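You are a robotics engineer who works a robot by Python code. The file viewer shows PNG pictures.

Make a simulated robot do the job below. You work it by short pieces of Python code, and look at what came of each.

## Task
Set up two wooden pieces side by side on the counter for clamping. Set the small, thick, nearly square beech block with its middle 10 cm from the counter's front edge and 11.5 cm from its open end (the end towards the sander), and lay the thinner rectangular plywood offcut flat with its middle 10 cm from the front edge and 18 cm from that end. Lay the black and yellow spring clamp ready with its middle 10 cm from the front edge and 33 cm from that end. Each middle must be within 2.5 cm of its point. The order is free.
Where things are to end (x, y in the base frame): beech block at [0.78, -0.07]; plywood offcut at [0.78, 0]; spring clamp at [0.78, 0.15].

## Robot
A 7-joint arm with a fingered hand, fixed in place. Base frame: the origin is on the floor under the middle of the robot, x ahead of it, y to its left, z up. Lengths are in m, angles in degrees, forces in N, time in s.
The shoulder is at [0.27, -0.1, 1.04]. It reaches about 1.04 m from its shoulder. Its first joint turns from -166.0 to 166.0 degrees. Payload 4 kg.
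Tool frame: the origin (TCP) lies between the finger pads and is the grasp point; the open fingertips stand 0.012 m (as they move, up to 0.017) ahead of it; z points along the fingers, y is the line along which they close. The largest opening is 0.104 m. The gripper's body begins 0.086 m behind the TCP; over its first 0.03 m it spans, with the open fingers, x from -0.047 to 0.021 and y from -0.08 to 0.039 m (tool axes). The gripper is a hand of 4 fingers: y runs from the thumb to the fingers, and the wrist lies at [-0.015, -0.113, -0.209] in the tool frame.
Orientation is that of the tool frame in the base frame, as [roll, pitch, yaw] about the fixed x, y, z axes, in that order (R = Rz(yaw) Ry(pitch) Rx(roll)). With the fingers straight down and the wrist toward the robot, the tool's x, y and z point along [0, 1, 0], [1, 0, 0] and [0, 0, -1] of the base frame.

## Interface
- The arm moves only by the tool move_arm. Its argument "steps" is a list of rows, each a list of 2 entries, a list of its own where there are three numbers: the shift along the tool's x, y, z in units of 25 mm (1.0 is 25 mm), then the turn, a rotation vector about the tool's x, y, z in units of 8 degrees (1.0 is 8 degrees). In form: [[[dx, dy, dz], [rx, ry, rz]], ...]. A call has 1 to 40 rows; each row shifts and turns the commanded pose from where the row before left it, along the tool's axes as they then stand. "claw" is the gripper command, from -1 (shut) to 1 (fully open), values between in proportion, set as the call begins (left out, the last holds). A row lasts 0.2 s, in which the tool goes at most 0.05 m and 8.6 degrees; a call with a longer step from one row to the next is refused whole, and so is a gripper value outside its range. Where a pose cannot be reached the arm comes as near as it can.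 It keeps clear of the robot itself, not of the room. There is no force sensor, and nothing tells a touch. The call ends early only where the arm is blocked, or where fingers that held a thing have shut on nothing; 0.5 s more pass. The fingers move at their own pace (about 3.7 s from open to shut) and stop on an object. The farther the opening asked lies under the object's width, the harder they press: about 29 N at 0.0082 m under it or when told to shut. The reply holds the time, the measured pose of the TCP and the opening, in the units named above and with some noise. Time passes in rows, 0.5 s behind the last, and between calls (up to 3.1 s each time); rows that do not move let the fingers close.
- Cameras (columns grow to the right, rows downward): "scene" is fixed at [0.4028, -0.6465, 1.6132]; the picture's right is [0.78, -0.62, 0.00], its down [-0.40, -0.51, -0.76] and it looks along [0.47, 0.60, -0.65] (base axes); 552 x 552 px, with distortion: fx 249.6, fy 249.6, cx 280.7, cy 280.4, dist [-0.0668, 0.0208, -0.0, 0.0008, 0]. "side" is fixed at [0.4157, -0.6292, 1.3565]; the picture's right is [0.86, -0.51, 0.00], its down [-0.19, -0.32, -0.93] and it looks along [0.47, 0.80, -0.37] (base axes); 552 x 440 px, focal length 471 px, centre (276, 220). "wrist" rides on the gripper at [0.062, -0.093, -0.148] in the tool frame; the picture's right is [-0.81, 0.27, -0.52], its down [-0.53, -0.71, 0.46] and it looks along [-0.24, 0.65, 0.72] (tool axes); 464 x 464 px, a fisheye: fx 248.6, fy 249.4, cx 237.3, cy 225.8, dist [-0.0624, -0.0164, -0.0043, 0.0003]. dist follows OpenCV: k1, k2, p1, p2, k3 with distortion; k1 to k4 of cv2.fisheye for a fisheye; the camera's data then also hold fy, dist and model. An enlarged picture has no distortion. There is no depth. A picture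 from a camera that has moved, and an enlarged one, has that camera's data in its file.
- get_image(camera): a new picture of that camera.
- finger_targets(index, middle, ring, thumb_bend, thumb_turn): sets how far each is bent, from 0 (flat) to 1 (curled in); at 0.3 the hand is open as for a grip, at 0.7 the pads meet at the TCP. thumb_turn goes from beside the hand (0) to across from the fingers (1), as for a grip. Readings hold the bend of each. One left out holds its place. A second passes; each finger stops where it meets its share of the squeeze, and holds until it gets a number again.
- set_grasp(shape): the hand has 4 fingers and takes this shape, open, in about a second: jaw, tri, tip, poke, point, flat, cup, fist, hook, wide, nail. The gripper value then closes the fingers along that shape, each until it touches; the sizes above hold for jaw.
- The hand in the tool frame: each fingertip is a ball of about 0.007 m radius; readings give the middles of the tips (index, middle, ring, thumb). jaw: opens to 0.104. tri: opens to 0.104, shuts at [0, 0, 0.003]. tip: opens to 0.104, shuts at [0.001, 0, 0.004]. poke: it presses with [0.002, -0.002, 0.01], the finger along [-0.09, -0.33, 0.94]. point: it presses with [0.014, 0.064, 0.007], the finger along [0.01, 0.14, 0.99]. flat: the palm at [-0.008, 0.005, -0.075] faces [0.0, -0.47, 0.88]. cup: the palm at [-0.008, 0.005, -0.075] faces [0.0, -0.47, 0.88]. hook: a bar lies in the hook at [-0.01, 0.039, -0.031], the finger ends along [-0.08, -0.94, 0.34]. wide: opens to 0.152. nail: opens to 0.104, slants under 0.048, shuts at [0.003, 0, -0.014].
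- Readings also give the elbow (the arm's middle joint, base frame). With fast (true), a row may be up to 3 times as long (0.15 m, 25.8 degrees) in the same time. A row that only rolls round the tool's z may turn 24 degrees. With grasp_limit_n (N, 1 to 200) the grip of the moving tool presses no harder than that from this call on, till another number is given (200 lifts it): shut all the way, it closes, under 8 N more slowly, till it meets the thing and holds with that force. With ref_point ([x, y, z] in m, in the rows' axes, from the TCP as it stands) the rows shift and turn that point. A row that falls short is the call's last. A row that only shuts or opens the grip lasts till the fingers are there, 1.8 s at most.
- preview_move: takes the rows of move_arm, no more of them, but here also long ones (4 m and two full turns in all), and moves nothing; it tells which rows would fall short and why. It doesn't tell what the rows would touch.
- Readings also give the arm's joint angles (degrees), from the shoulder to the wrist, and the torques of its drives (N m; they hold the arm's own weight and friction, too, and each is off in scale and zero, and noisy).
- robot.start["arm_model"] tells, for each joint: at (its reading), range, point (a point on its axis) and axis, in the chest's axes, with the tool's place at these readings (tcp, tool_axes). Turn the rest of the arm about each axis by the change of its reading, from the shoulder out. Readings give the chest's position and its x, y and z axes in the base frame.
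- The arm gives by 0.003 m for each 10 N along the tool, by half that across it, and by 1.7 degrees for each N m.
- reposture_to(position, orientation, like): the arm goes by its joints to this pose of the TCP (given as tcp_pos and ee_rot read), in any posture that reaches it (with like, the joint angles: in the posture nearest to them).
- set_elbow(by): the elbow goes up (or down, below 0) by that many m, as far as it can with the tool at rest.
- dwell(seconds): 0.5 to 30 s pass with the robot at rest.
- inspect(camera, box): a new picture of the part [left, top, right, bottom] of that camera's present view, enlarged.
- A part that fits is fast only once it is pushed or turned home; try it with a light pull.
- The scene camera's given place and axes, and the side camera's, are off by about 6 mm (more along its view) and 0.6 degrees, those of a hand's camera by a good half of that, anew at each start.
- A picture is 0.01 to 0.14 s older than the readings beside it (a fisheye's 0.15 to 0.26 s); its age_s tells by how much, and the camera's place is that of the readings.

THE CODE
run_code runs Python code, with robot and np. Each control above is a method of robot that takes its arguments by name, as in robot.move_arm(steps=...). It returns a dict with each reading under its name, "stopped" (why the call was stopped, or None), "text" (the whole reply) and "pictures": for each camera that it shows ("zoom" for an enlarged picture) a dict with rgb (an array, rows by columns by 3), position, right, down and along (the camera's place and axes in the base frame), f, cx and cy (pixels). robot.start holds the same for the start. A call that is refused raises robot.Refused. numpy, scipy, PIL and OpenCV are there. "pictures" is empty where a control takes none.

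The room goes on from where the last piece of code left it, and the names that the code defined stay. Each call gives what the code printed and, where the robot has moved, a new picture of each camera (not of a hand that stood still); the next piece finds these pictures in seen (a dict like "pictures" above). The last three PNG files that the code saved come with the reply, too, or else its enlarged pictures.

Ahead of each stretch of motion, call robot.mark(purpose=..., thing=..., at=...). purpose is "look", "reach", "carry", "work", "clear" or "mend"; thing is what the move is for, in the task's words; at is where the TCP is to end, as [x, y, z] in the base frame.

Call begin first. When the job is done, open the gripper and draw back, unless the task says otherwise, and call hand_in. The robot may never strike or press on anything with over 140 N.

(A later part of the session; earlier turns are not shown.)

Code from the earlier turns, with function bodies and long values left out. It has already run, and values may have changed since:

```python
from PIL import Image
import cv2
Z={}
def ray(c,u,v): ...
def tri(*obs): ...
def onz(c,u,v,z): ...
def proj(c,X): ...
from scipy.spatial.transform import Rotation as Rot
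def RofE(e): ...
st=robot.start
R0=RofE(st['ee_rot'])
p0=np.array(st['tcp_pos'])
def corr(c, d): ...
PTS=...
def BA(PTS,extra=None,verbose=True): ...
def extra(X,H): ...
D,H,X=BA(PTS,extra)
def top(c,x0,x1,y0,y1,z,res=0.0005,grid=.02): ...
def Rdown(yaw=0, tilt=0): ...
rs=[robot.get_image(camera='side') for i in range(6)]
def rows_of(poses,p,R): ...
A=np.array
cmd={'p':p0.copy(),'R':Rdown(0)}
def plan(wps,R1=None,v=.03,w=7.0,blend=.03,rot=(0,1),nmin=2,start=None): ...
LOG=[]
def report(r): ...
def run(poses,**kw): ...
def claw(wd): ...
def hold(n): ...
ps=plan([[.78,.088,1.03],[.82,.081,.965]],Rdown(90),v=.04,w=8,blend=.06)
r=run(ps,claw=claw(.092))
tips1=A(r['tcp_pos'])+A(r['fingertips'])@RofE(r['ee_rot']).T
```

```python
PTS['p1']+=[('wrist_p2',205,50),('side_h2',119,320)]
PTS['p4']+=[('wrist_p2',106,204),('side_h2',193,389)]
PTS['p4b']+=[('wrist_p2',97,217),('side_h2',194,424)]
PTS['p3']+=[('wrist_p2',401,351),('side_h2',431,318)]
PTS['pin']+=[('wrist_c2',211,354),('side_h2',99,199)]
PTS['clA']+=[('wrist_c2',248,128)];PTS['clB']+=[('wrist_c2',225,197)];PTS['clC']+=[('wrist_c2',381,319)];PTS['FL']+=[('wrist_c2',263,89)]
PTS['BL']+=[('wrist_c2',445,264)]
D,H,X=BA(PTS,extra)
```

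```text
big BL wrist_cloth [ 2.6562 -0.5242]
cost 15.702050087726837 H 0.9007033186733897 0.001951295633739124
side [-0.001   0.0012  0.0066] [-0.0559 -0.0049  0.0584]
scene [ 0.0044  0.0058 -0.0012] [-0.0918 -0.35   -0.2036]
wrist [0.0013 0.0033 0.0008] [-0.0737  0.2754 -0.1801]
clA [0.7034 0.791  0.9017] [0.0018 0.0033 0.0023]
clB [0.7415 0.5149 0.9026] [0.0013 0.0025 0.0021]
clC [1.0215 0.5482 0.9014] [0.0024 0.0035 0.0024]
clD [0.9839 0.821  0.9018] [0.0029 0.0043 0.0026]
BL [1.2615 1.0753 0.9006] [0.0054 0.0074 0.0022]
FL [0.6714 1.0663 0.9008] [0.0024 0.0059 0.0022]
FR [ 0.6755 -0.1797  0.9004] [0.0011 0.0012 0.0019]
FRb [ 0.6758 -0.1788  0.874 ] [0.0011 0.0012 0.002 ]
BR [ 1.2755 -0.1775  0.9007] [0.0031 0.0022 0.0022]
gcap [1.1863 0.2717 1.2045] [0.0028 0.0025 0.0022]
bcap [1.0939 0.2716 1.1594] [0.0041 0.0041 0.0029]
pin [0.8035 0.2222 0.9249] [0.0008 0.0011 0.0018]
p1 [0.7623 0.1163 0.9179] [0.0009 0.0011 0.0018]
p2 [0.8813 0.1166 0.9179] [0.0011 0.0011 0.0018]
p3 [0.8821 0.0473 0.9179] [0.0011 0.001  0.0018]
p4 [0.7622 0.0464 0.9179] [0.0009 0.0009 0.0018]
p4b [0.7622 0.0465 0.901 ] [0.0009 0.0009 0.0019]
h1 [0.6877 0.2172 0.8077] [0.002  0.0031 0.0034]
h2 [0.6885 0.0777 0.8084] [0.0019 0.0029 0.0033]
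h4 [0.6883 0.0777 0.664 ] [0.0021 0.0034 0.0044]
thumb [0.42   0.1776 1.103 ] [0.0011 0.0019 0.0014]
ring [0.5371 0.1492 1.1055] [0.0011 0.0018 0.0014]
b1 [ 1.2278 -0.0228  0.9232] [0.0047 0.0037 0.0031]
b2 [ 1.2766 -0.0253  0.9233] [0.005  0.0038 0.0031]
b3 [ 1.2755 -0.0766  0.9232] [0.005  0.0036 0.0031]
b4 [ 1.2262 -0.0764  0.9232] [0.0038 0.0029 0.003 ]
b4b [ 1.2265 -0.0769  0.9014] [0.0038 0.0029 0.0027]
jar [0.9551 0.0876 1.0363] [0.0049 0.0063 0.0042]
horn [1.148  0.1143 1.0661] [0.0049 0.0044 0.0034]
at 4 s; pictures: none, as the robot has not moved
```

```python
cmd['p']=cmd['p']+A([-.001,.0019,.0018])
ps=plan([[.818,.0817,.9148]],v=.02)
r=run(ps)
r=run(hold(1),claw=-1,grasp_limit_n=12)
```

```text
stopped None t 5.7 tcp [0.8173 0.0809 0.9154] err [-0.0007 -0.0008  0.0006] roterr [ 0.1  0.1 -0. ] grip 0.0909
 bend [0.35, 0.34, 0.34, 0.36, 0.98] q [-144.2, -55.7, -112.9, 101.2, -21.1, 40.4, -62.3] tau [0.04, 23.55, 9.62, -4.39, 0.52, -0.49, -0.1] elbow [0.5862, -0.281, 1.267]
 tips tool [[0.0066, 0.0535, 0.0034], [-0.011, 0.0532, 0.0043], [-0.0271, 0.0541, -0.0001], [-0.0002, -0.054, 0.0031]]
 tips base [[0.8107, 0.1344, 0.9121], [0.8283, 0.1341, 0.9112], [0.8444, 0.135, 0.9155], [0.8175, 0.0269, 0.9122]]
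stopped None t 7.4 tcp [0.8174 0.081  0.9156] err [-0.0006 -0.0007  0.0008] roterr [ 0.1  0.1 -0. ] grip 0.0643
 bend [0.45, 0.45, 0.45, 0.46, 0.99] q [-144.2, -55.6, -112.9, 101.2, -21.1, 40.4, -62.3] tau [-0.4, 23.36, 9.76, -5.07, 0.54, -0.26, 0.03] elbow [0.5862, -0.281, 1.267]
 tips tool [[0.0056, 0.0399, 0.0036], [-0.0109, 0.0408, 0.0043], [-0.0281, 0.0396, 0.0], [0.0013, -0.0398, 0.0027]]
 tips base [[0.8118, 0.1209, 0.9121], [0.8283, 0.1218, 0.9114], [0.8455, 0.1206, 0.9156], [0.8161, 0.0412, 0.9128]]
at 7 s; pictures: scene, wrist, side
```

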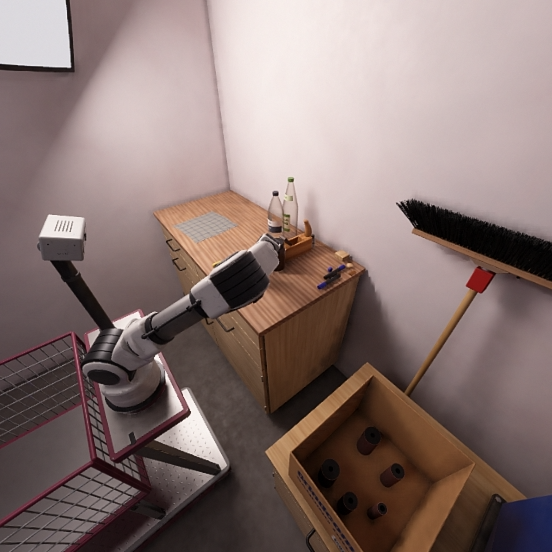

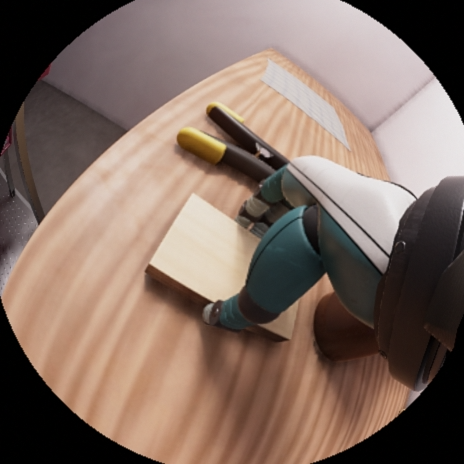

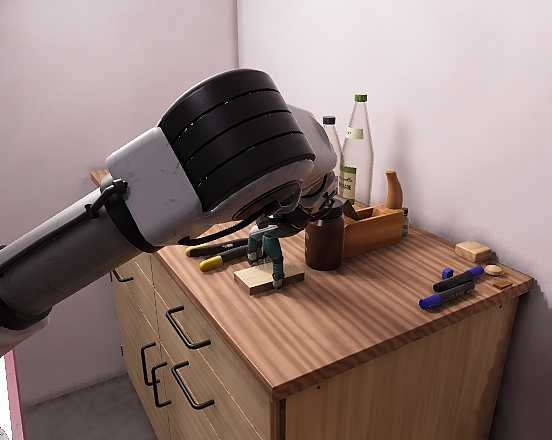

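```python
robot.mark(purpose='carry',thing='plywood offcut',at=[.7745,.002,.915])
ps=plan([[.818,.0817,.945],[.7745,.002,.945],[.7745,.002,.9152]],v=.02,blend=.025)
print(len(ps))
r=run(ps)
z=robot.inspect(camera='side',box=[215,215,345,335])
z=robot.inspect(camera='wrist',box=[125,180,305,360]);Z['wrist_p3']=z['pictures']['zoom']
```

```text
10
stopped None t 9.8 tcp [0.7737 0.0004 0.9158] err [-0.0008 -0.0016  0.0006] roterr [ 0.2  0.1 -0. ] grip 0.065
 bend [0.45, 0.45, 0.45, 0.46, 0.99] q [-130.6, -54.0, -109.0, 110.4, -20.4, 40.9, -67.6] tau [-0.39, 21.73, 9.78, -4.28, 0.58, -0.41, 0.04] elbow [0.5275, -0.3409, 1.2783]
 tips tool [[0.0056, 0.0399, 0.0036], [-0.0109, 0.0408, 0.0043], [-0.0281, 0.0396, 0.0], [-0.0003, -0.0396, 0.0028]]
 tips base [[0.7681, 0.0403, 0.9123], [0.7846, 0.0412, 0.9116], [0.8018, 0.04, 0.9159], [0.774, -0.0392, 0.9129]]
at 10 s; pictures: scene, wrist, side, 040_zoom.png, 041_zoom.png
```

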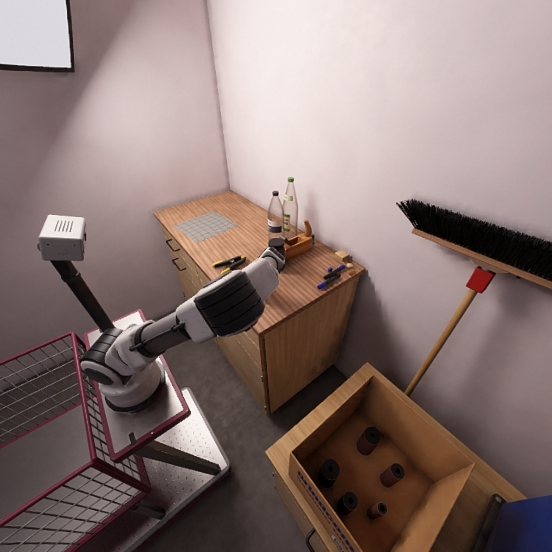

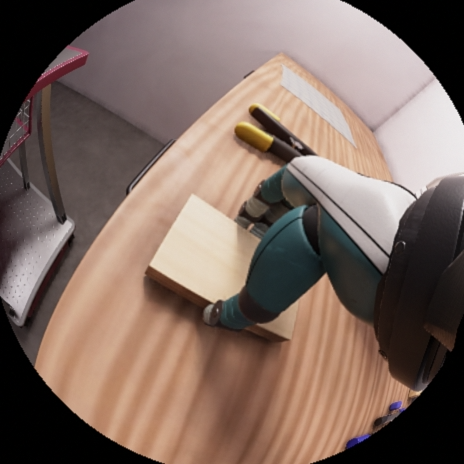

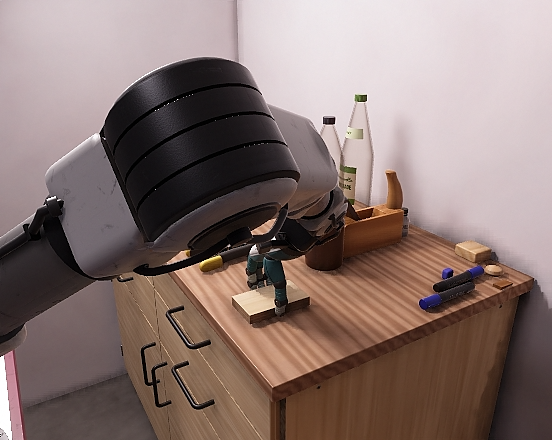

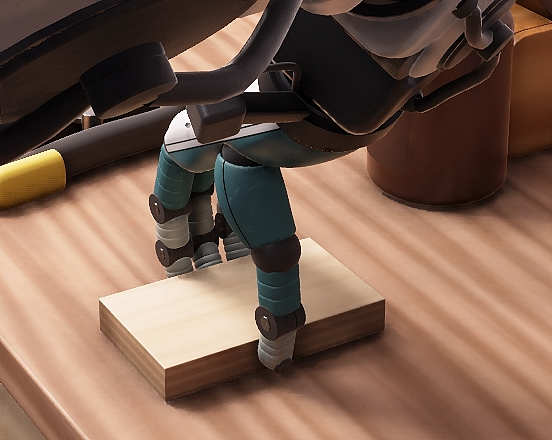

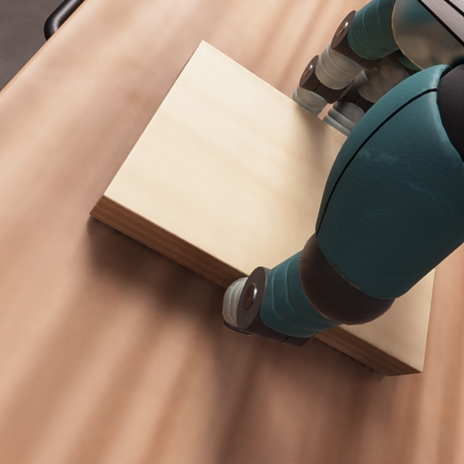

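```python
ZC={k:corr(v,D[k.split('_')[0]]) for k,v in Z.items()}
q=[onz(ZC['wrist_p3'],u,v,.918) for u,v in [(203,39),(103,195),(422,372)]];print(q,(q[0]+q[2])/2)
Image.fromarray(np.hstack([top(ZC[k],.69,.90,.15,.30,.921,.0004,.01*2) for k in ['scene_ply','wrist_clamp','wrist_c2']])).save('t1.png')
```

```text
[array([0.7187, 0.0377, 0.918 ]), array([ 0.7182, -0.0328,  0.918 ]), array([ 0.8383, -0.0335,  0.918 ])] [0.7785 0.0021 0.918 ]
at 10 s; pictures: t1.png
```

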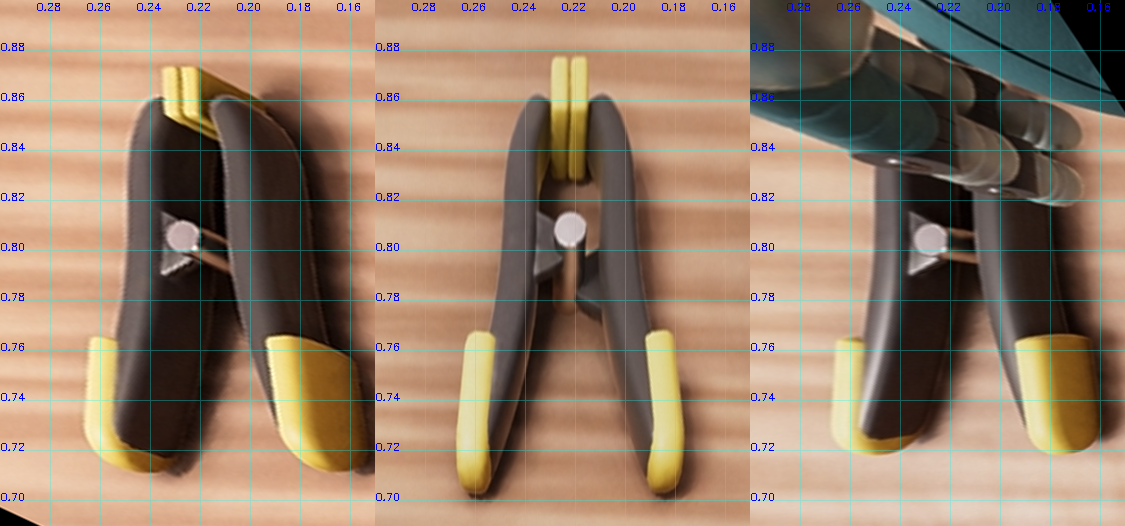

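```python
robot.mark(purpose='clear',thing='plywood offcut',at=[.7745,.002,.9152])
r=run(hold(1),claw=claw(.086))
robot.mark(purpose='reach',thing='spring clamp',at=[.7925,.222,.915])
ps=plan([[.7745,.002,.975],[.7925,.222,.975],[.7925,.222,.915]],v=.035,blend=.03)
print(len(ps))
r=run(ps)
z=robot.inspect(camera='wrist',box=[125,180,305,360]);Z['wrist_c3']=z['pictures']['zoom']
z=robot.inspect(camera='side',box=[170,195,290,295])
```

```text
stopped None t 10.9 tcp [0.7739 0.0002 0.9155] err [-0.0006 -0.0018  0.0003] roterr [ 0.1  0.1 -0. ] grip 0.0875
 bend [0.37, 0.37, 0.37, 0.36, 0.98] q [-130.6, -54.0, -109.0, 110.4, -20.4, 40.9, -67.6] tau [-0.15, 20.98, 9.1, -4.16, 0.56, -0.34, -0.01] elbow [0.5275, -0.3409, 1.2783]
 tips tool [[0.0056, 0.05, 0.0043], [-0.0111, 0.0497, 0.0045], [-0.028, 0.0511, -0.0001], [-0.0003, -0.0507, 0.0033]]
 tips base [[0.7683, 0.0502, 0.9113], [0.785, 0.0499, 0.9111], [0.8019, 0.0513, 0.9156], [0.7742, -0.0505, 0.9121]]
14
stopped None t 14.2 tcp [0.7921 0.2241 0.9153] err [-0.0004  0.0021  0.0003] roterr [ 0.1  0.1 -0. ] grip 0.087
 bend [0.37, 0.37, 0.37, 0.36, 0.98] q [-161.2, -53.3, -117.4, 99.1, -21.8, 33.0, -50.4] tau [-0.48, 23.37, 9.27, -5.31, 0.36, -0.64, 0.03] elbow [0.6157, -0.1809, 1.2776]
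 tips tool [[0.0056, 0.05, 0.0043], [-0.0111, 0.0497, 0.0045], [-0.028, 0.0511, -0.0001], [-0.0003, -0.0507, 0.0033]]
 tips base [[0.7865, 0.2741, 0.9111], [0.8032, 0.2738, 0.9109], [0.8201, 0.2752, 0.9154], [0.7924, 0.1734, 0.9119]]
at 14 s; pictures: scene, wrist, side, 045_zoom.png, 046_zoom.png
```

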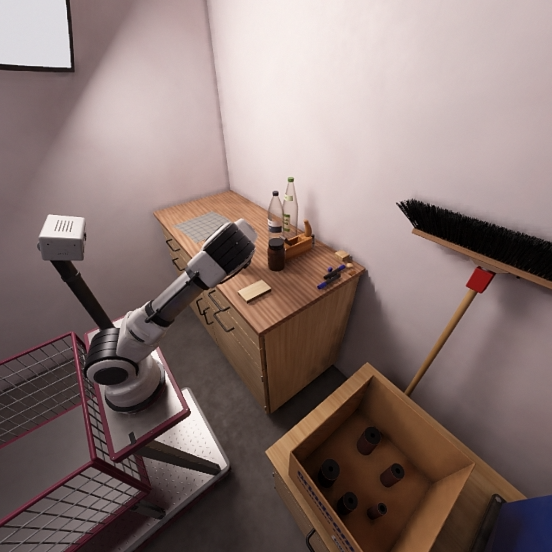

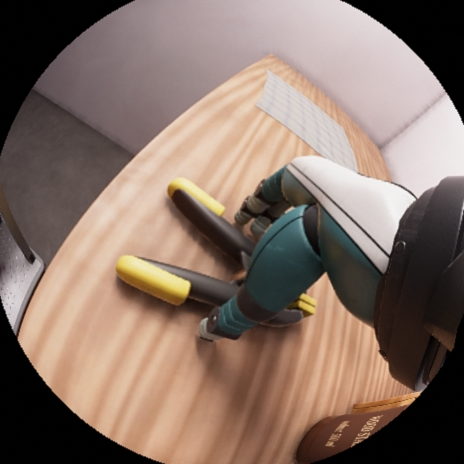

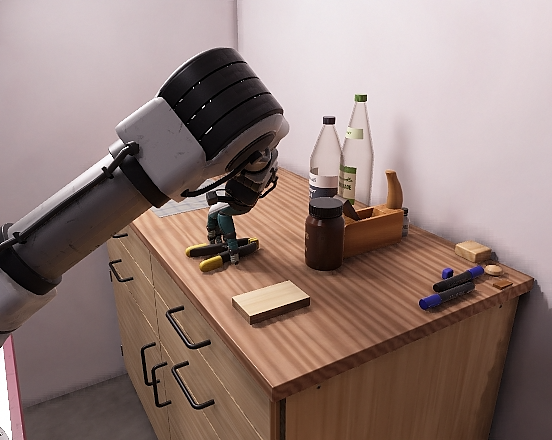

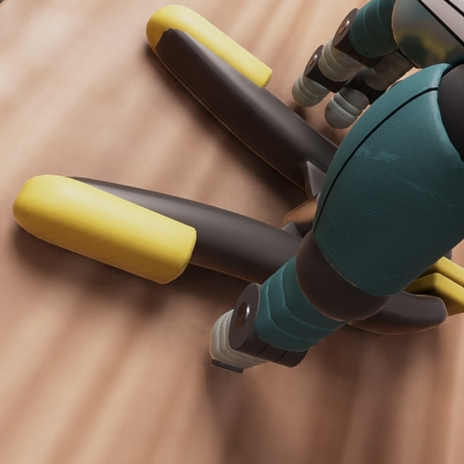

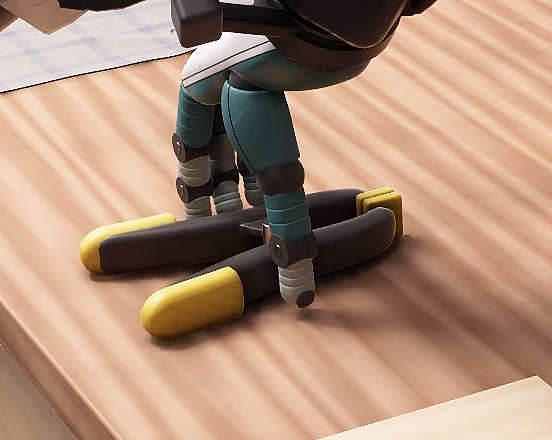

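```python
r=run(hold(1),claw=-1,grasp_limit_n=10)
z=robot.inspect(camera='wrist',box=[105,160,325,380]);Z['wrist_c4']=z['pictures']['zoom']
z=robot.inspect(camera='side',box=[170,195,290,295])
```

```text
stopped None t 16.1 tcp [0.7922 0.224  0.9154] err [-0.0003  0.002   0.0004] roterr [ 0.1  0.1 -0. ] grip 0.0547
 bend [0.5, 0.51, 0.53, 0.48, 0.99] q [-161.2, -53.3, -117.4, 99.1, -21.8, 33.0, -50.4] tau [-0.21, 23.69, 9.46, -5.15, 0.42, -0.56, -0.01] elbow [0.6157, -0.1809, 1.2776]
 tips tool [[0.0054, 0.0331, 0.0046], [-0.011, 0.032, 0.0038], [-0.0283, 0.0298, -0.0011], [0.0006, -0.0381, 0.0031]]
 tips base [[0.7868, 0.2571, 0.9109], [0.8032, 0.256, 0.9116], [0.8205, 0.2538, 0.9165], [0.7916, 0.1859, 0.9122]]
at 16 s; pictures: scene, wrist, side, 049_zoom.png, 050_zoom.png
```

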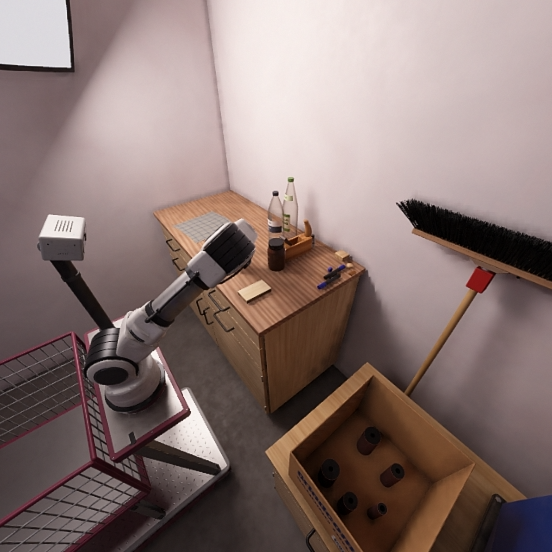

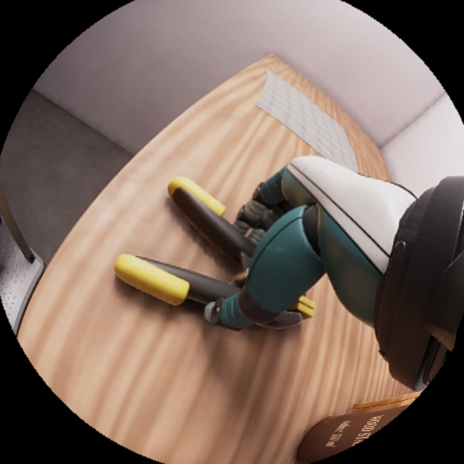

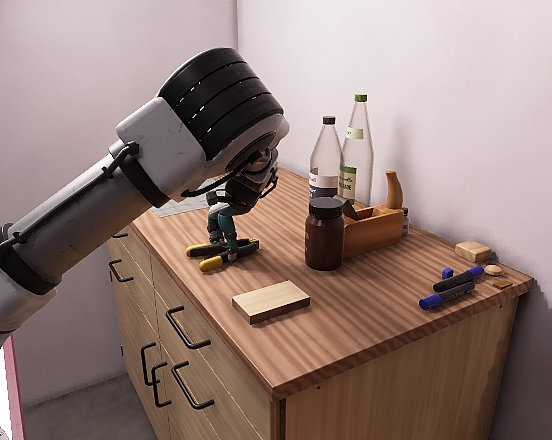

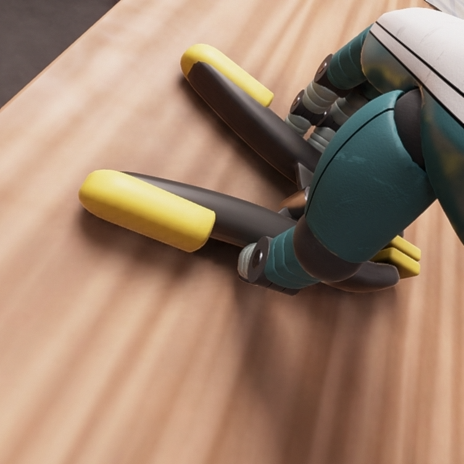

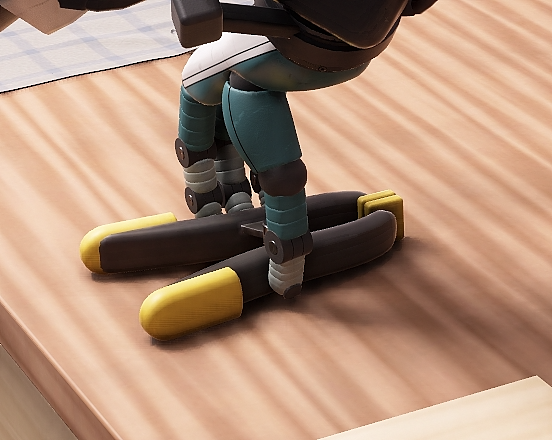

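```python
robot.mark(purpose='carry',thing='spring clamp',at=[.778,.154,.915])
ps=plan([[.7925,.222,.942],[.778,.154,.942],[.778,.154,.9151]],v=.018,blend=.025)
print(len(ps))
r=run(ps)
z=robot.inspect(camera='wrist',box=[105,160,325,380]);Z['wrist_c5']=z['pictures']['zoom']
z=robot.inspect(camera='side',box=[175,210,295,310])
```

```text
9
stopped None t 18.2 tcp [0.7769 0.1537 0.9149] err [-0.0011 -0.0003 -0.0002] roterr [ 0.2  0.1 -0. ] grip 0.053
 bend [0.51, 0.52, 0.53, 0.49, 1.0] q [-150.8, -52.0, -114.2, 106.3, -20.8, 32.8, -55.2] tau [-0.82, 21.64, 9.41, -5.54, 0.38, -0.61, -0.04] elbow [0.5882, -0.2332, 1.2905]
 tips tool [[0.0056, 0.0322, 0.0041], [-0.0112, 0.0313, 0.0038], [-0.0283, 0.0298, -0.0011], [-0.0005, -0.0392, 0.0034]]
 tips base [[0.7713, 0.1859, 0.9109], [0.7881, 0.185, 0.9112], [0.8052, 0.1835, 0.9161], [0.7774, 0.1145, 0.9114]]
at 18 s; pictures: scene, wrist, side, 053_zoom.png, 054_zoom.png
```

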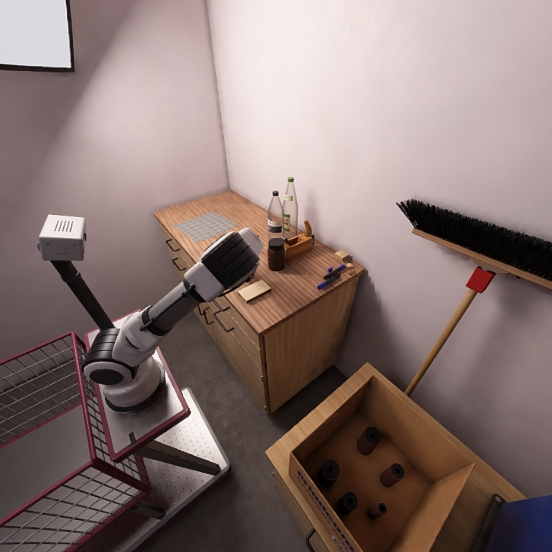

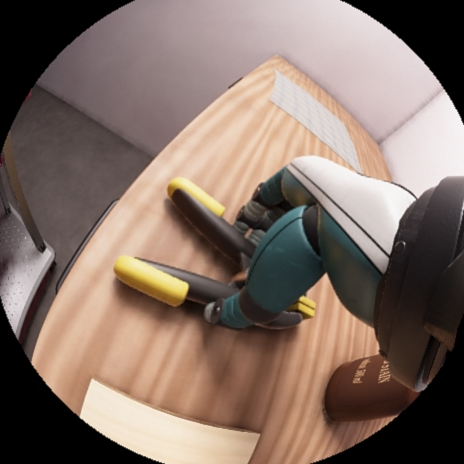

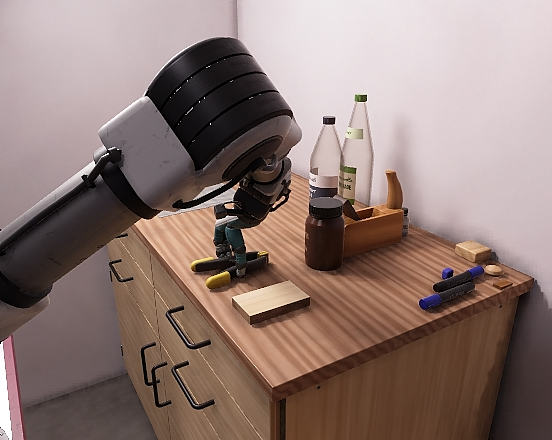

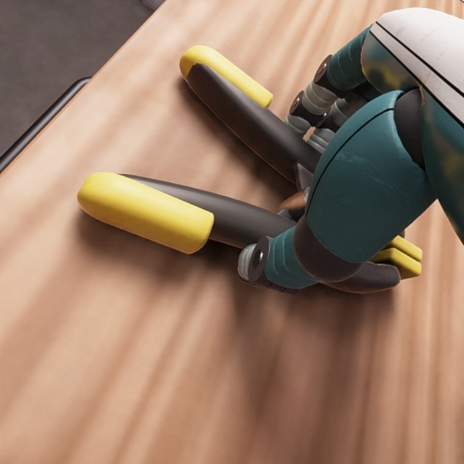

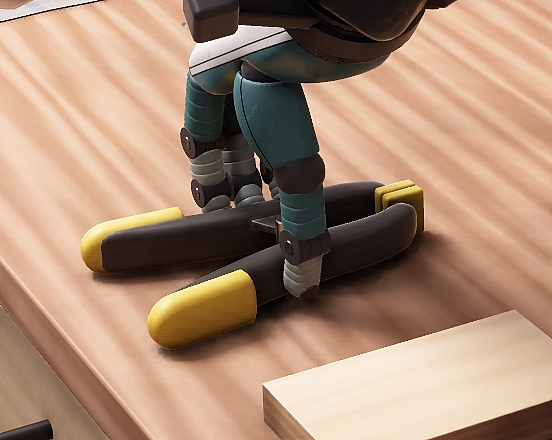

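```python
am=st['arm_model'];CP=A(st['chest position']);CA=A(st['chest axes']).T
def FK(q):
    T=np.eye(4);pts=[];axs=[]
    for i in range(7):
        a=A(am['axis'][i]);p=A(am['point'][i]);Rm=Rot.from_rotvec(a*np.radians(q[i]-am['at'][i])).as_matrix()
        pts.append(CP+CA@(T[:3,:3]@p+T[:3,3]));axs.append(CA@T[:3,:3]@a)
        M=np.eye(4);M[:3,:3]=Rm;M[:3,3]=p-Rm@p;T=T@M
    return CP+CA@(T[:3,:3]@A(am['tcp'])+T[:3,3]),CA@T[:3,:3]@A(am['tool_axes']).T,A(pts),A(axs)
for q4 in [2,10,20,30,40,50]:
    q=list(r['joint angles']);q[3]=q4;_,_,pts,_=FK(q);print(q4,np.linalg.norm(pts[5]-pts[1]))
Rb=Rdown(0,7)
ps=plan([[.778,.154,.99],[.83,-.05,1.005],[1.12,-.048,.99],[1.185,-.048,.952]],Rb,v=.045,w=8,blend=.05,rot=(.17,.65))
print(len(ps))
box=A([[x,y,z] for x in np.linspace(-.047,.024,4) for y in np.linspace(-.068,.074,8) for z in np.linspace(-.129,.011,6)]+[[.062+dx,-.093+dy,-.148+dz] for dx in(-.025,.025) for dy in (-.025,.025) for dz in (-.025,.025)])
for p,R in ps:
    B=p+box@R.T
    d=np.hypot(np.maximum(np.hypot(B[:,0]-.955,B[:,1]-.088)-.043,0),np.maximum(B[:,2]-1.037,0)).min()
    print(p,Rot.from_matrix(R).as_euler('xyz',degrees=True).round(0),'jar %.3f'%d,'reach %.3f'%np.linalg.norm(p+R@A([-.015,-.113,-.209])-A([.2704,-.0995,1.0397])))
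print(robot.preview_move(steps=rows_of(ps+[(A([1.192,-.048,.925]),Rb),(A([1.12,-.04,.925]),Rb)],cmd['p'],cmd['R']))['text'])
```

```text
2 0.8013511370302212
10 0.8040144295088283
20 0.8018546059107045
30 0.7936136577704773
40 0.779354996519048
50 0.7591884084191398
30
[0.778  0.154  0.9171] [180.   0. 180.] jar 0.087 reach 0.548
[0.778 0.154 0.923] [180.   0. 180.] jar 0.087 reach 0.549
[0.778  0.154  0.9324] [180.   0. 180.] jar 0.087 reach 0.551
[0.778  0.1539 0.9452] [180.   0. 180.] jar 0.087 reach 0.553
[0.7787 0.1514 0.9607] [180.   0. 180.] jar 0.086 reach 0.557
[0.7808 0.1431 0.977 ] [180.   0. 177.] jar 0.087 reach 0.553
[0.785  0.1267 0.9889] [179.   0. 172.] jar 0.084 reach 0.547
[0.7905 0.1048 0.9936] [179.   1. 166.] jar 0.074 reach 0.537
[0.7967 0.0805 0.9954] [179.   1. 160.] jar 0.056 reach 0.526
[0.8033 0.0547 0.9973] [178.   1. 153.] jar 0.033 reach 0.515
[0.8103 0.0275 0.9993] [177.   1. 145.] jar 0.026 reach 0.506
[ 0.8175 -0.0008  1.0014] [177.   1. 137.] jar 0.041 reach 0.498
[ 0.8297 -0.028   1.0031] [176.   1. 130.] jar 0.053 reach 0.496
[ 0.8541 -0.0457  1.0034] [175.   1. 122.] jar 0.046 reach 0.507
[ 0.8845 -0.0496  1.0022] [175.   1. 114.] jar 0.043 reach 0.524
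[ 0.9153 -0.0494  1.0006] [174.   1. 108.] jar 0.052 reach 0.545
[ 0.9459 -0.0492  0.999 ] [174.   1. 101.] jar 0.066 reach 0.567
[ 0.9759 -0.049   0.9975] [173.   0.  96.] jar 0.071 reach 0.592
[ 1.0051 -0.0488  0.9959] [173.   0.  92.] jar 0.071 reach 0.617
[ 1.0332 -0.0486  0.9945] [173.   0.  90.] jar 0.070 reach 0.644
[ 1.0599 -0.0484  0.9931] [173.   0.  90.] jar 0.065 reach 0.669
[ 1.0849 -0.0482  0.9913] [173.   0.  90.] jar 0.062 reach 0.693
[ 1.1077 -0.0481  0.9872] [173.   0.  90.] jar 0.059 reach 0.715
[ 1.1278 -0.0481  0.9812] [173.   0.  90.] jar 0.056 reach 0.733
[ 1.145  -0.048   0.9743] [173.   0.  90.] jar 0.056 reach 0.749
[ 1.159  -0.048   0.9671] [173.   0.  90.] jar 0.058 reach 0.762
[ 1.17   -0.048   0.9607] [173.   0.  90.] jar 0.062 reach 0.771
[ 1.1782 -0.048   0.956 ] [173.   0.  90.] jar 0.066 reach 0.779
[ 1.1833 -0.048   0.953 ] [173.   0.  90.] jar 0.069 reach 0.783
[ 1.185 -0.048  0.952] [173.   0.  90.] jar 0.070 reach 0.785
would fall short: row 30, 31 (row 30: joint 1, 2 at its end (1 is at the shoulder); short by 0.003 m and 0.0 degrees; another posture of the arm reaches the last pose)
fingertips at the last pose, as now bent (base frame): [[1.152, -0.035, 0.925], [1.151, -0.052, 0.925], [1.149, -0.069, 0.929], [1.081, -0.041, 0.917]]
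at 18 s; pictures: scene, wrist, side
```

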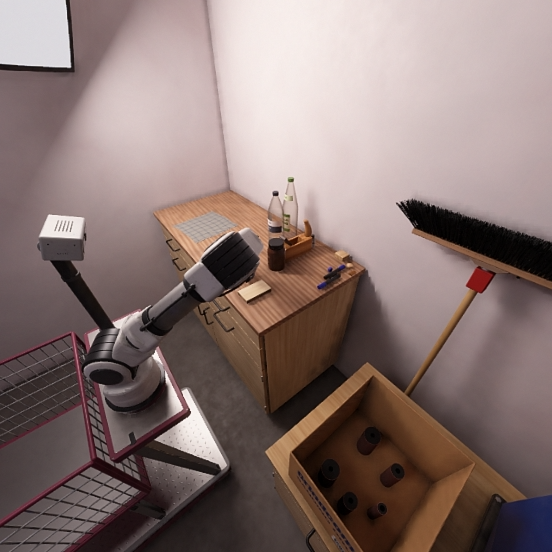

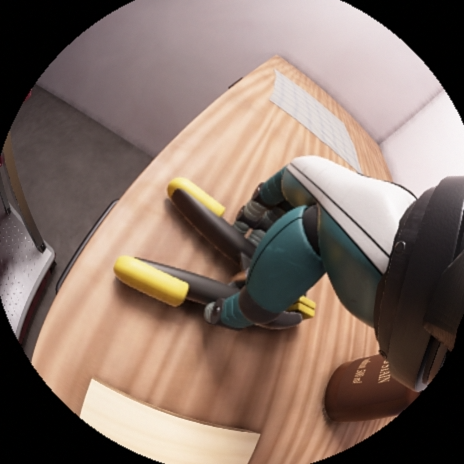

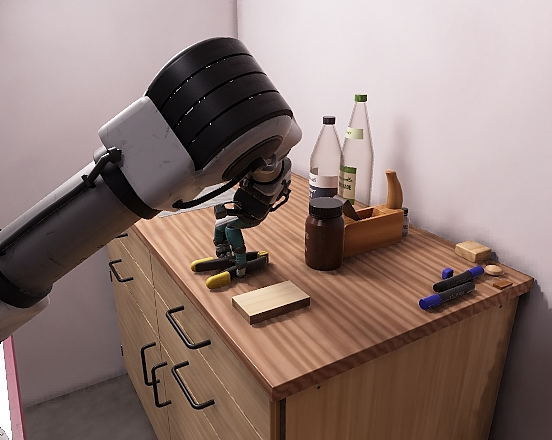

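```python
def test(tip_tool,yaw,tilt,x):
    Rb=Rdown(yaw,tilt);pt=A([x,-.05,.93])-Rb@A(tip_tool)
    ps=plan([[.778,.154,.99],[.82,-.06,1.005],pt+[-.07,0,.06],pt+[0,0,.02]],Rb,v=.045,w=8,blend=.05,rot=(.15,.75))
    t=robot.preview_move(steps=rows_of(ps+[(pt,Rb)],cmd['p'],cmd['R']))['text']
    return len(ps),pt,pt+Rb@A([-.015,-.113,-.209]),t.split('\n')[0]
for nm,tt,yaw,tilt in [('wide',[-.003,.085,-.014],0,5),('wide',[-.003,.085,-.014],12,5),('wide',[-.003,.085,-.014],20,5),('jaw',[-.003,.059,.004],0,16),('point',[.014,.063,0],0,15),('point',[.014,.063,0],0,22)]:
    for x in [1.254,1.262,1.27]:
        print(nm,yaw,tilt,x,test(tt,yaw,tilt,x))
```

```text
wide 0 5 1.254 (24, array([ 1.1705, -0.047 ,  0.9086]), array([ 1.0398, -0.062 ,  1.107 ]), 'every row is in reach')
wide 0 5 1.262 (24, array([ 1.1785, -0.047 ,  0.9086]), array([ 1.0478, -0.062 ,  1.107 ]), 'every row is in reach')
wide 0 5 1.27 (24, array([ 1.1865, -0.047 ,  0.9086]), array([ 1.0558, -0.062 ,  1.107 ]), 'would fall short: row 23 (row 23: joint 1, 2 at its end (1 is at the shoulder); short by 0.01 m and 0.0 degrees; another posture of the arm reaches the last pose)')
wide 12 5 1.254 (21, array([ 1.1717, -0.0644,  0.9086]), array([ 1.0469, -0.1063,  1.107 ]), 'every row is in reach')
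wide 12 5 1.262 (22, array([ 1.1797, -0.0644,  0.9086]), array([ 1.0549, -0.1063,  1.107 ]), 'every row is in reach')
wide 12 5 1.27 (22, array([ 1.1877, -0.0644,  0.9086]), array([ 1.0629, -0.1063,  1.107 ]), 'would fall short: row 22 (row 22: joint 1, 2 at its end (1 is at the shoulder); short by 0.006 m and 0.0 degrees; another posture of the arm reaches the last pose)')
wide 20 5 1.254 (21, array([ 1.1746, -0.0757,  0.9086]), array([ 1.0568, -0.1346,  1.107 ]), 'every row is in reach')
wide 20 5 1.262 (22, array([ 1.1826, -0.0757,  0.9086]), array([ 1.0648, -0.1346,  1.107 ]), 'every row is in reach')
wide 20 5 1.27 (22, array([ 1.1906, -0.0757,  0.9086]), array([ 1.0728, -0.1346,  1.107 ]), 'would fall short: row 21 (row 21: joint 1, 2 at its end (1 is at the shoulder); short by 0.009 m and 0.0 degrees; another posture of the arm reaches the last pose)')
jaw 0 16 1.254 (24, array([ 1.1962, -0.047 ,  0.9176]), array([ 1.03  , -0.062 ,  1.0873]), 'every row is in reach')
jaw 0 16 1.262 (24, array([ 1.2042, -0.047 ,  0.9176]), array([ 1.038 , -0.062 ,  1.0873]), 'every row is in reach')
jaw 0 16 1.27 (24, array([ 1.2122, -0.047 ,  0.9176]), array([ 1.046 , -0.062 ,  1.0873]), 'every row is in reach')
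point 0 15 1.254 (24, array([ 1.1931, -0.064 ,  0.9137]), array([ 1.0299, -0.079 ,  1.0863]), 'every row is in reach')
point 0 15 1.262 (24, array([ 1.2011, -0.064 ,  0.9137]), array([ 1.0379, -0.079 ,  1.0863]), 'every row is in reach')
point 0 15 1.27 (24, array([ 1.2091, -0.064 ,  0.9137]), array([ 1.0459, -0.079 ,  1.0863]), 'every row is in reach')
point 0 22 1.254 (24, array([ 1.1956, -0.064 ,  0.9064]), array([ 1.0125, -0.079 ,  1.0579]), 'every row is in reach')
point 0 22 1.262 (24, array([ 1.2036, -0.064 ,  0.9064]), array([ 1.0205, -0.079 ,  1.0579]), 'every row is in reach')
point 0 22 1.27 (24, array([ 1.2116, -0.064 ,  0.9064]), array([ 1.0285, -0.079 ,  1.0579]), 'every row is in reach')
at 18 s; pictures: scene, wrist, side
```

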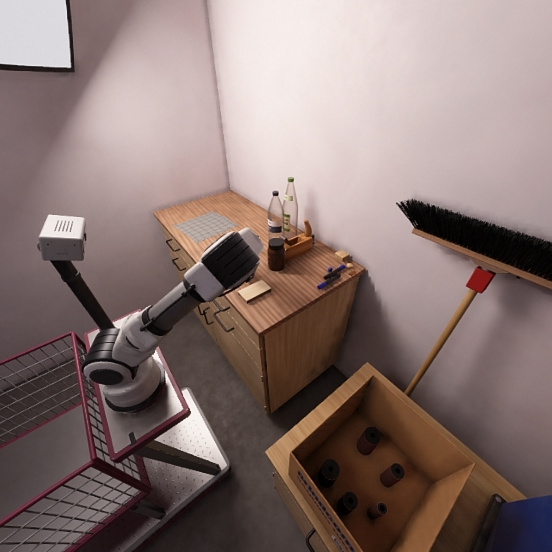

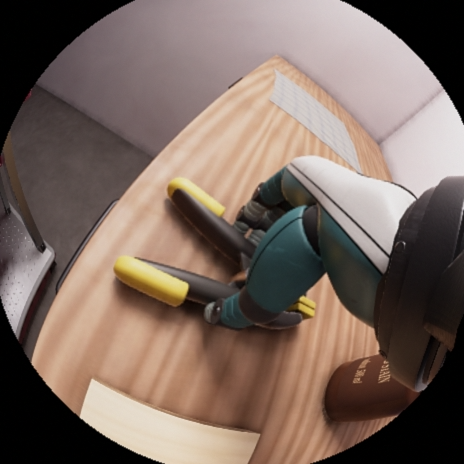

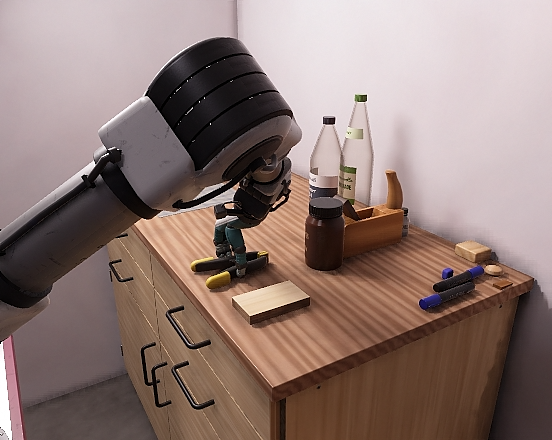

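```python
robot.mark(purpose='clear',thing='spring clamp',at=[.778,.154,.915])
r=robot.set_grasp(shape='wide');report(r)
```

```text
stopped None t 19.1 tcp [0.777  0.154  0.9153] err [-0.001   0.      0.0002] roterr [ 0.1  0.1 -0. ] grip 0.1465
 bend [0.15, 0.19, 0.15, 0.0, 1.0] q [-150.8, -51.9, -114.2, 106.3, -20.8, 32.8, -55.1] tau [-0.17, 21.58, 9.19, -4.92, 0.48, -0.51, -0.02] elbow [0.5882, -0.2332, 1.2905]
 tips tool [[0.0065, 0.0814, -0.0141], [-0.0109, 0.0791, -0.0103], [-0.0282, 0.0796, -0.0146], [0.0, -0.0817, -0.0118]]
 tips base [[0.7705, 0.2354, 0.9296], [0.7879, 0.2331, 0.9257], [0.8052, 0.2336, 0.93], [0.777, 0.0723, 0.927]]
at 19 s; pictures: scene, wrist, side
```

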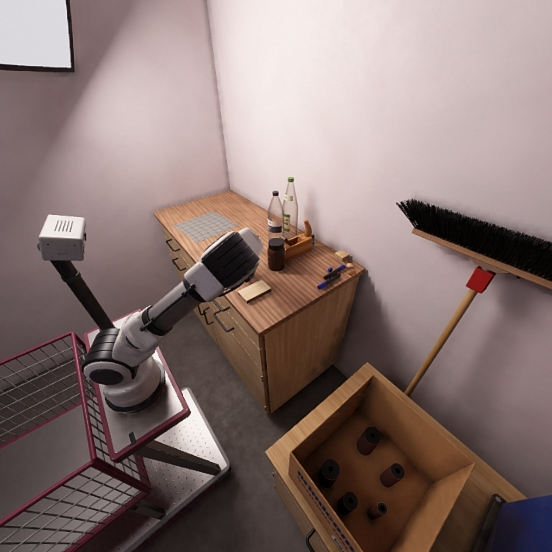

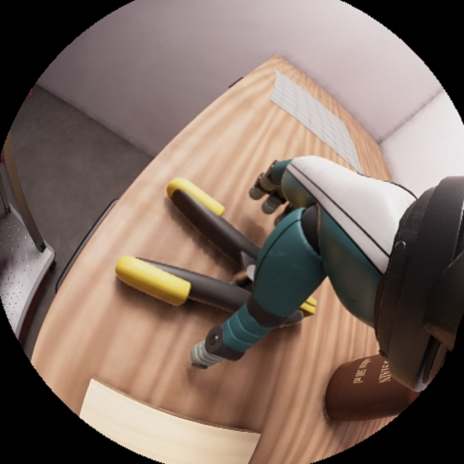

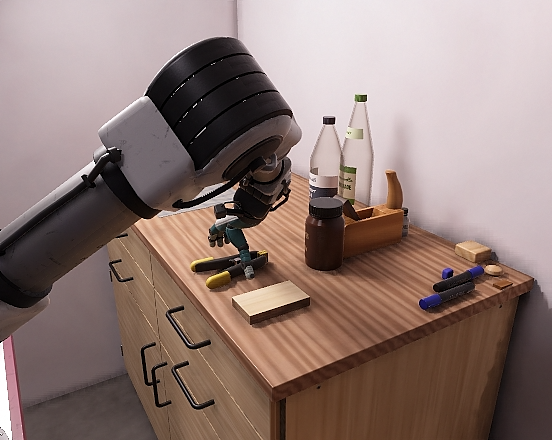

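```python
Rb=Rdown(0,5)
ps=plan([[.778,.154,.975],[.815,-.07,.995],[1.10,-.045,.975],[1.166,-.04,.935]],Rb,v=.046,w=8,blend=.05,rot=(.14,.66))
box=A([[x,y,z] for x in np.linspace(-.047,.024,4) for y in np.linspace(-.092,.094,10) for z in np.linspace(-.129,0,6)]+[[.062+dx,-.093+dy,-.148+dz] for dx in(-.025,.025) for dy in (-.025,.025) for dz in (-.025,.025)])
def jar_clear(ps):
    return min(np.hypot(np.maximum(np.hypot(B[:,0]-.955,B[:,1]-.088)-.043,0),np.maximum(B[:,2]-1.037,0)).min() for B in [p+box@R.T for p,R in ps])
pv=robot.preview_move(steps=rows_of(ps+[(A([1.177,-.04,.909]),Rb),(A([1.08,-.035,.909]),Rb)],cmd['p'],cmd['R']))['text']
print(len(ps),jar_clear(ps),pv)
if jar_clear(ps)>.02 and pv.startswith('every'):
    robot.mark(purpose='reach',thing='beech block',at=[1.176,-.04,.91])
    r=run(ps)
    Z['wrist_b1']=robot.inspect(camera='wrist',box=[190,120,330,260])['pictures']['zoom']
    Z['side_b1']=robot.inspect(camera='side',box=[385,195,535,315])['pictures']['zoom']
    Z['scene_b1']=robot.inspect(camera='scene',box=[300,225,380,305])['pictures']['zoom']
```

```text
28 0.021676758414105435 every row is in reach
fingertips at the last pose, as now bent (base frame): [[1.16, -0.03, 0.93], [1.157, -0.047, 0.926], [1.158, -0.064, 0.931], [0.997, -0.035, 0.914]]
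stopped None t 25.2 tcp [ 1.1663 -0.0419  0.9349] err [ 0.0003 -0.0019 -0.0001] roterr [0.1 0.1 0.1] grip 0.152
 bend [0.14, 0.16, 0.13, 0.0, 1.0] q [-163.6, -73.7, -112.9, 45.3, -84.1, 48.7, 33.4] tau [0.22, 32.98, 7.84, -3.86, -0.19, -0.73, 0.07] elbow [0.6759, -0.1779, 1.1438]
 tips tool [[0.0065, 0.0814, -0.0141], [-0.0109, 0.0832, -0.0124], [-0.0277, 0.0834, -0.0164], [0.0002, -0.0835, -0.0147]]
 tips base [[1.2462, -0.0353, 0.9559], [1.2482, -0.0527, 0.9543], [1.248, -0.0695, 0.9583], [1.0818, -0.0419, 0.9424]]
at 25 s; pictures: scene, wrist, side, 081_zoom.png, 082_zoom.png, 083_zoom.png
```

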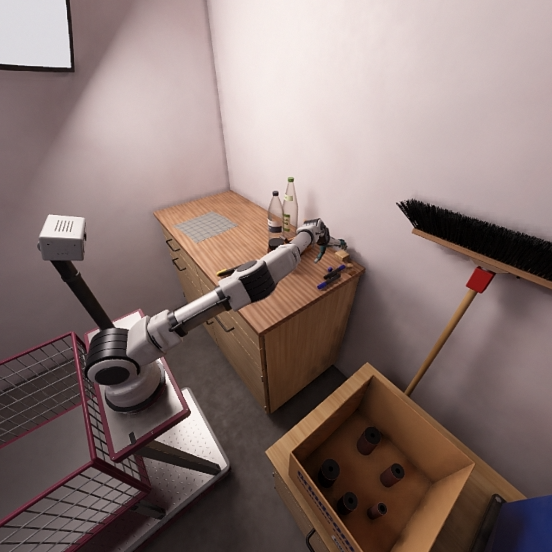

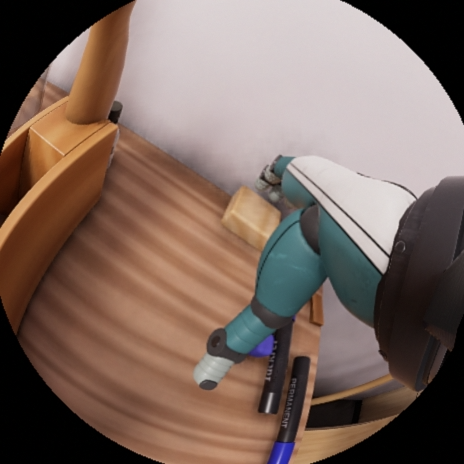

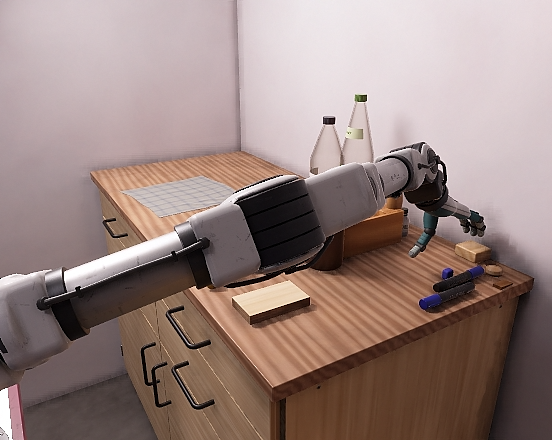

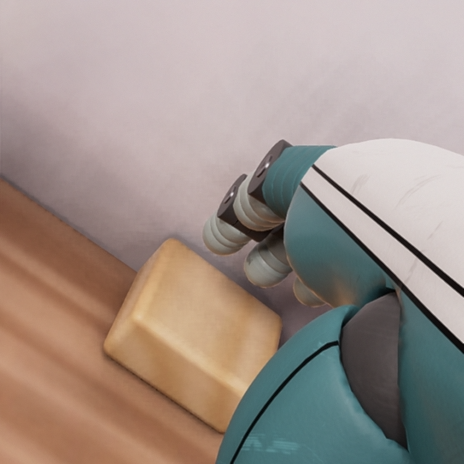

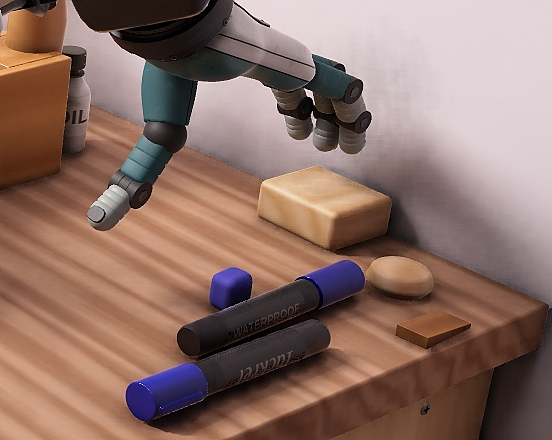

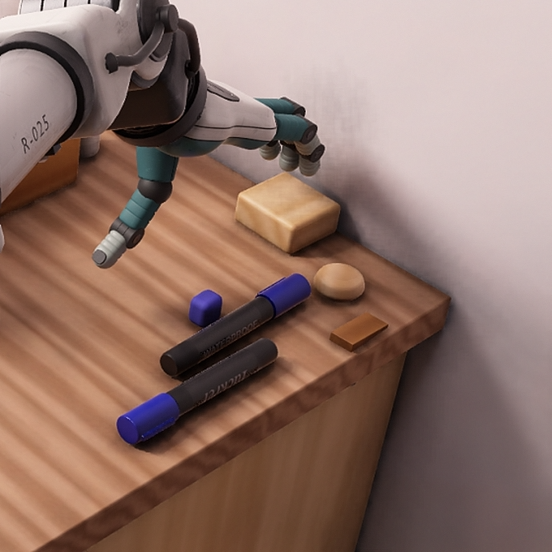

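```python
def tipsof(r): return A(r['tcp_pos'])+A(r['fingertips'])@RofE(r['ee_rot']).T
def boxpts(c,s,yaw=0):
    Rz=Rot.from_euler('z',yaw,degrees=True).as_matrix()
    return A([A(c)+Rz@(A([i,j,k])*A(s)/2) for i in(-1,1) for j in(-1,1) for k in(-1,1)])
def overlay(k,boxes=(),pts=(),name=None,sc=1.5):
    c=corr(Z[k],D[k.split('_')[0]]);im=cv2.resize(np.ascontiguousarray(c['rgb']),None,fx=sc,fy=sc,interpolation=cv2.INTER_CUBIC)
    for B in boxes:
        uv=proj(c,B)*sc
        for i in range(8):
            for b in(1,2,4):
                if not i&b: cv2.line(im,tuple(map(int,uv[i].round())),tuple(map(int,uv[i|b].round())),(0,255,0),1,cv2.LINE_AA)
    for P in pts:
        uv=proj(c,P)[0]*sc;rad=.007*c['f']*sc/((P-c['position'])@c['along'])
        cv2.circle(im,tuple(map(int,uv.round())),int(round(rad)),(255,0,0),1,cv2.LINE_AA)
    Image.fromarray(im).save(name or 'ov_'+k+'.png')
B=boxpts([1.2515,-.0503,.912],[.05,.054,.0225])
for k in ['wrist_b1','side_b1','scene_b1']: overlay(k,[B],tipsof(r))
```

```text
at 25 s; pictures: ov_wrist_b1.png, ov_side_b1.png, ov_scene_b1.png
```

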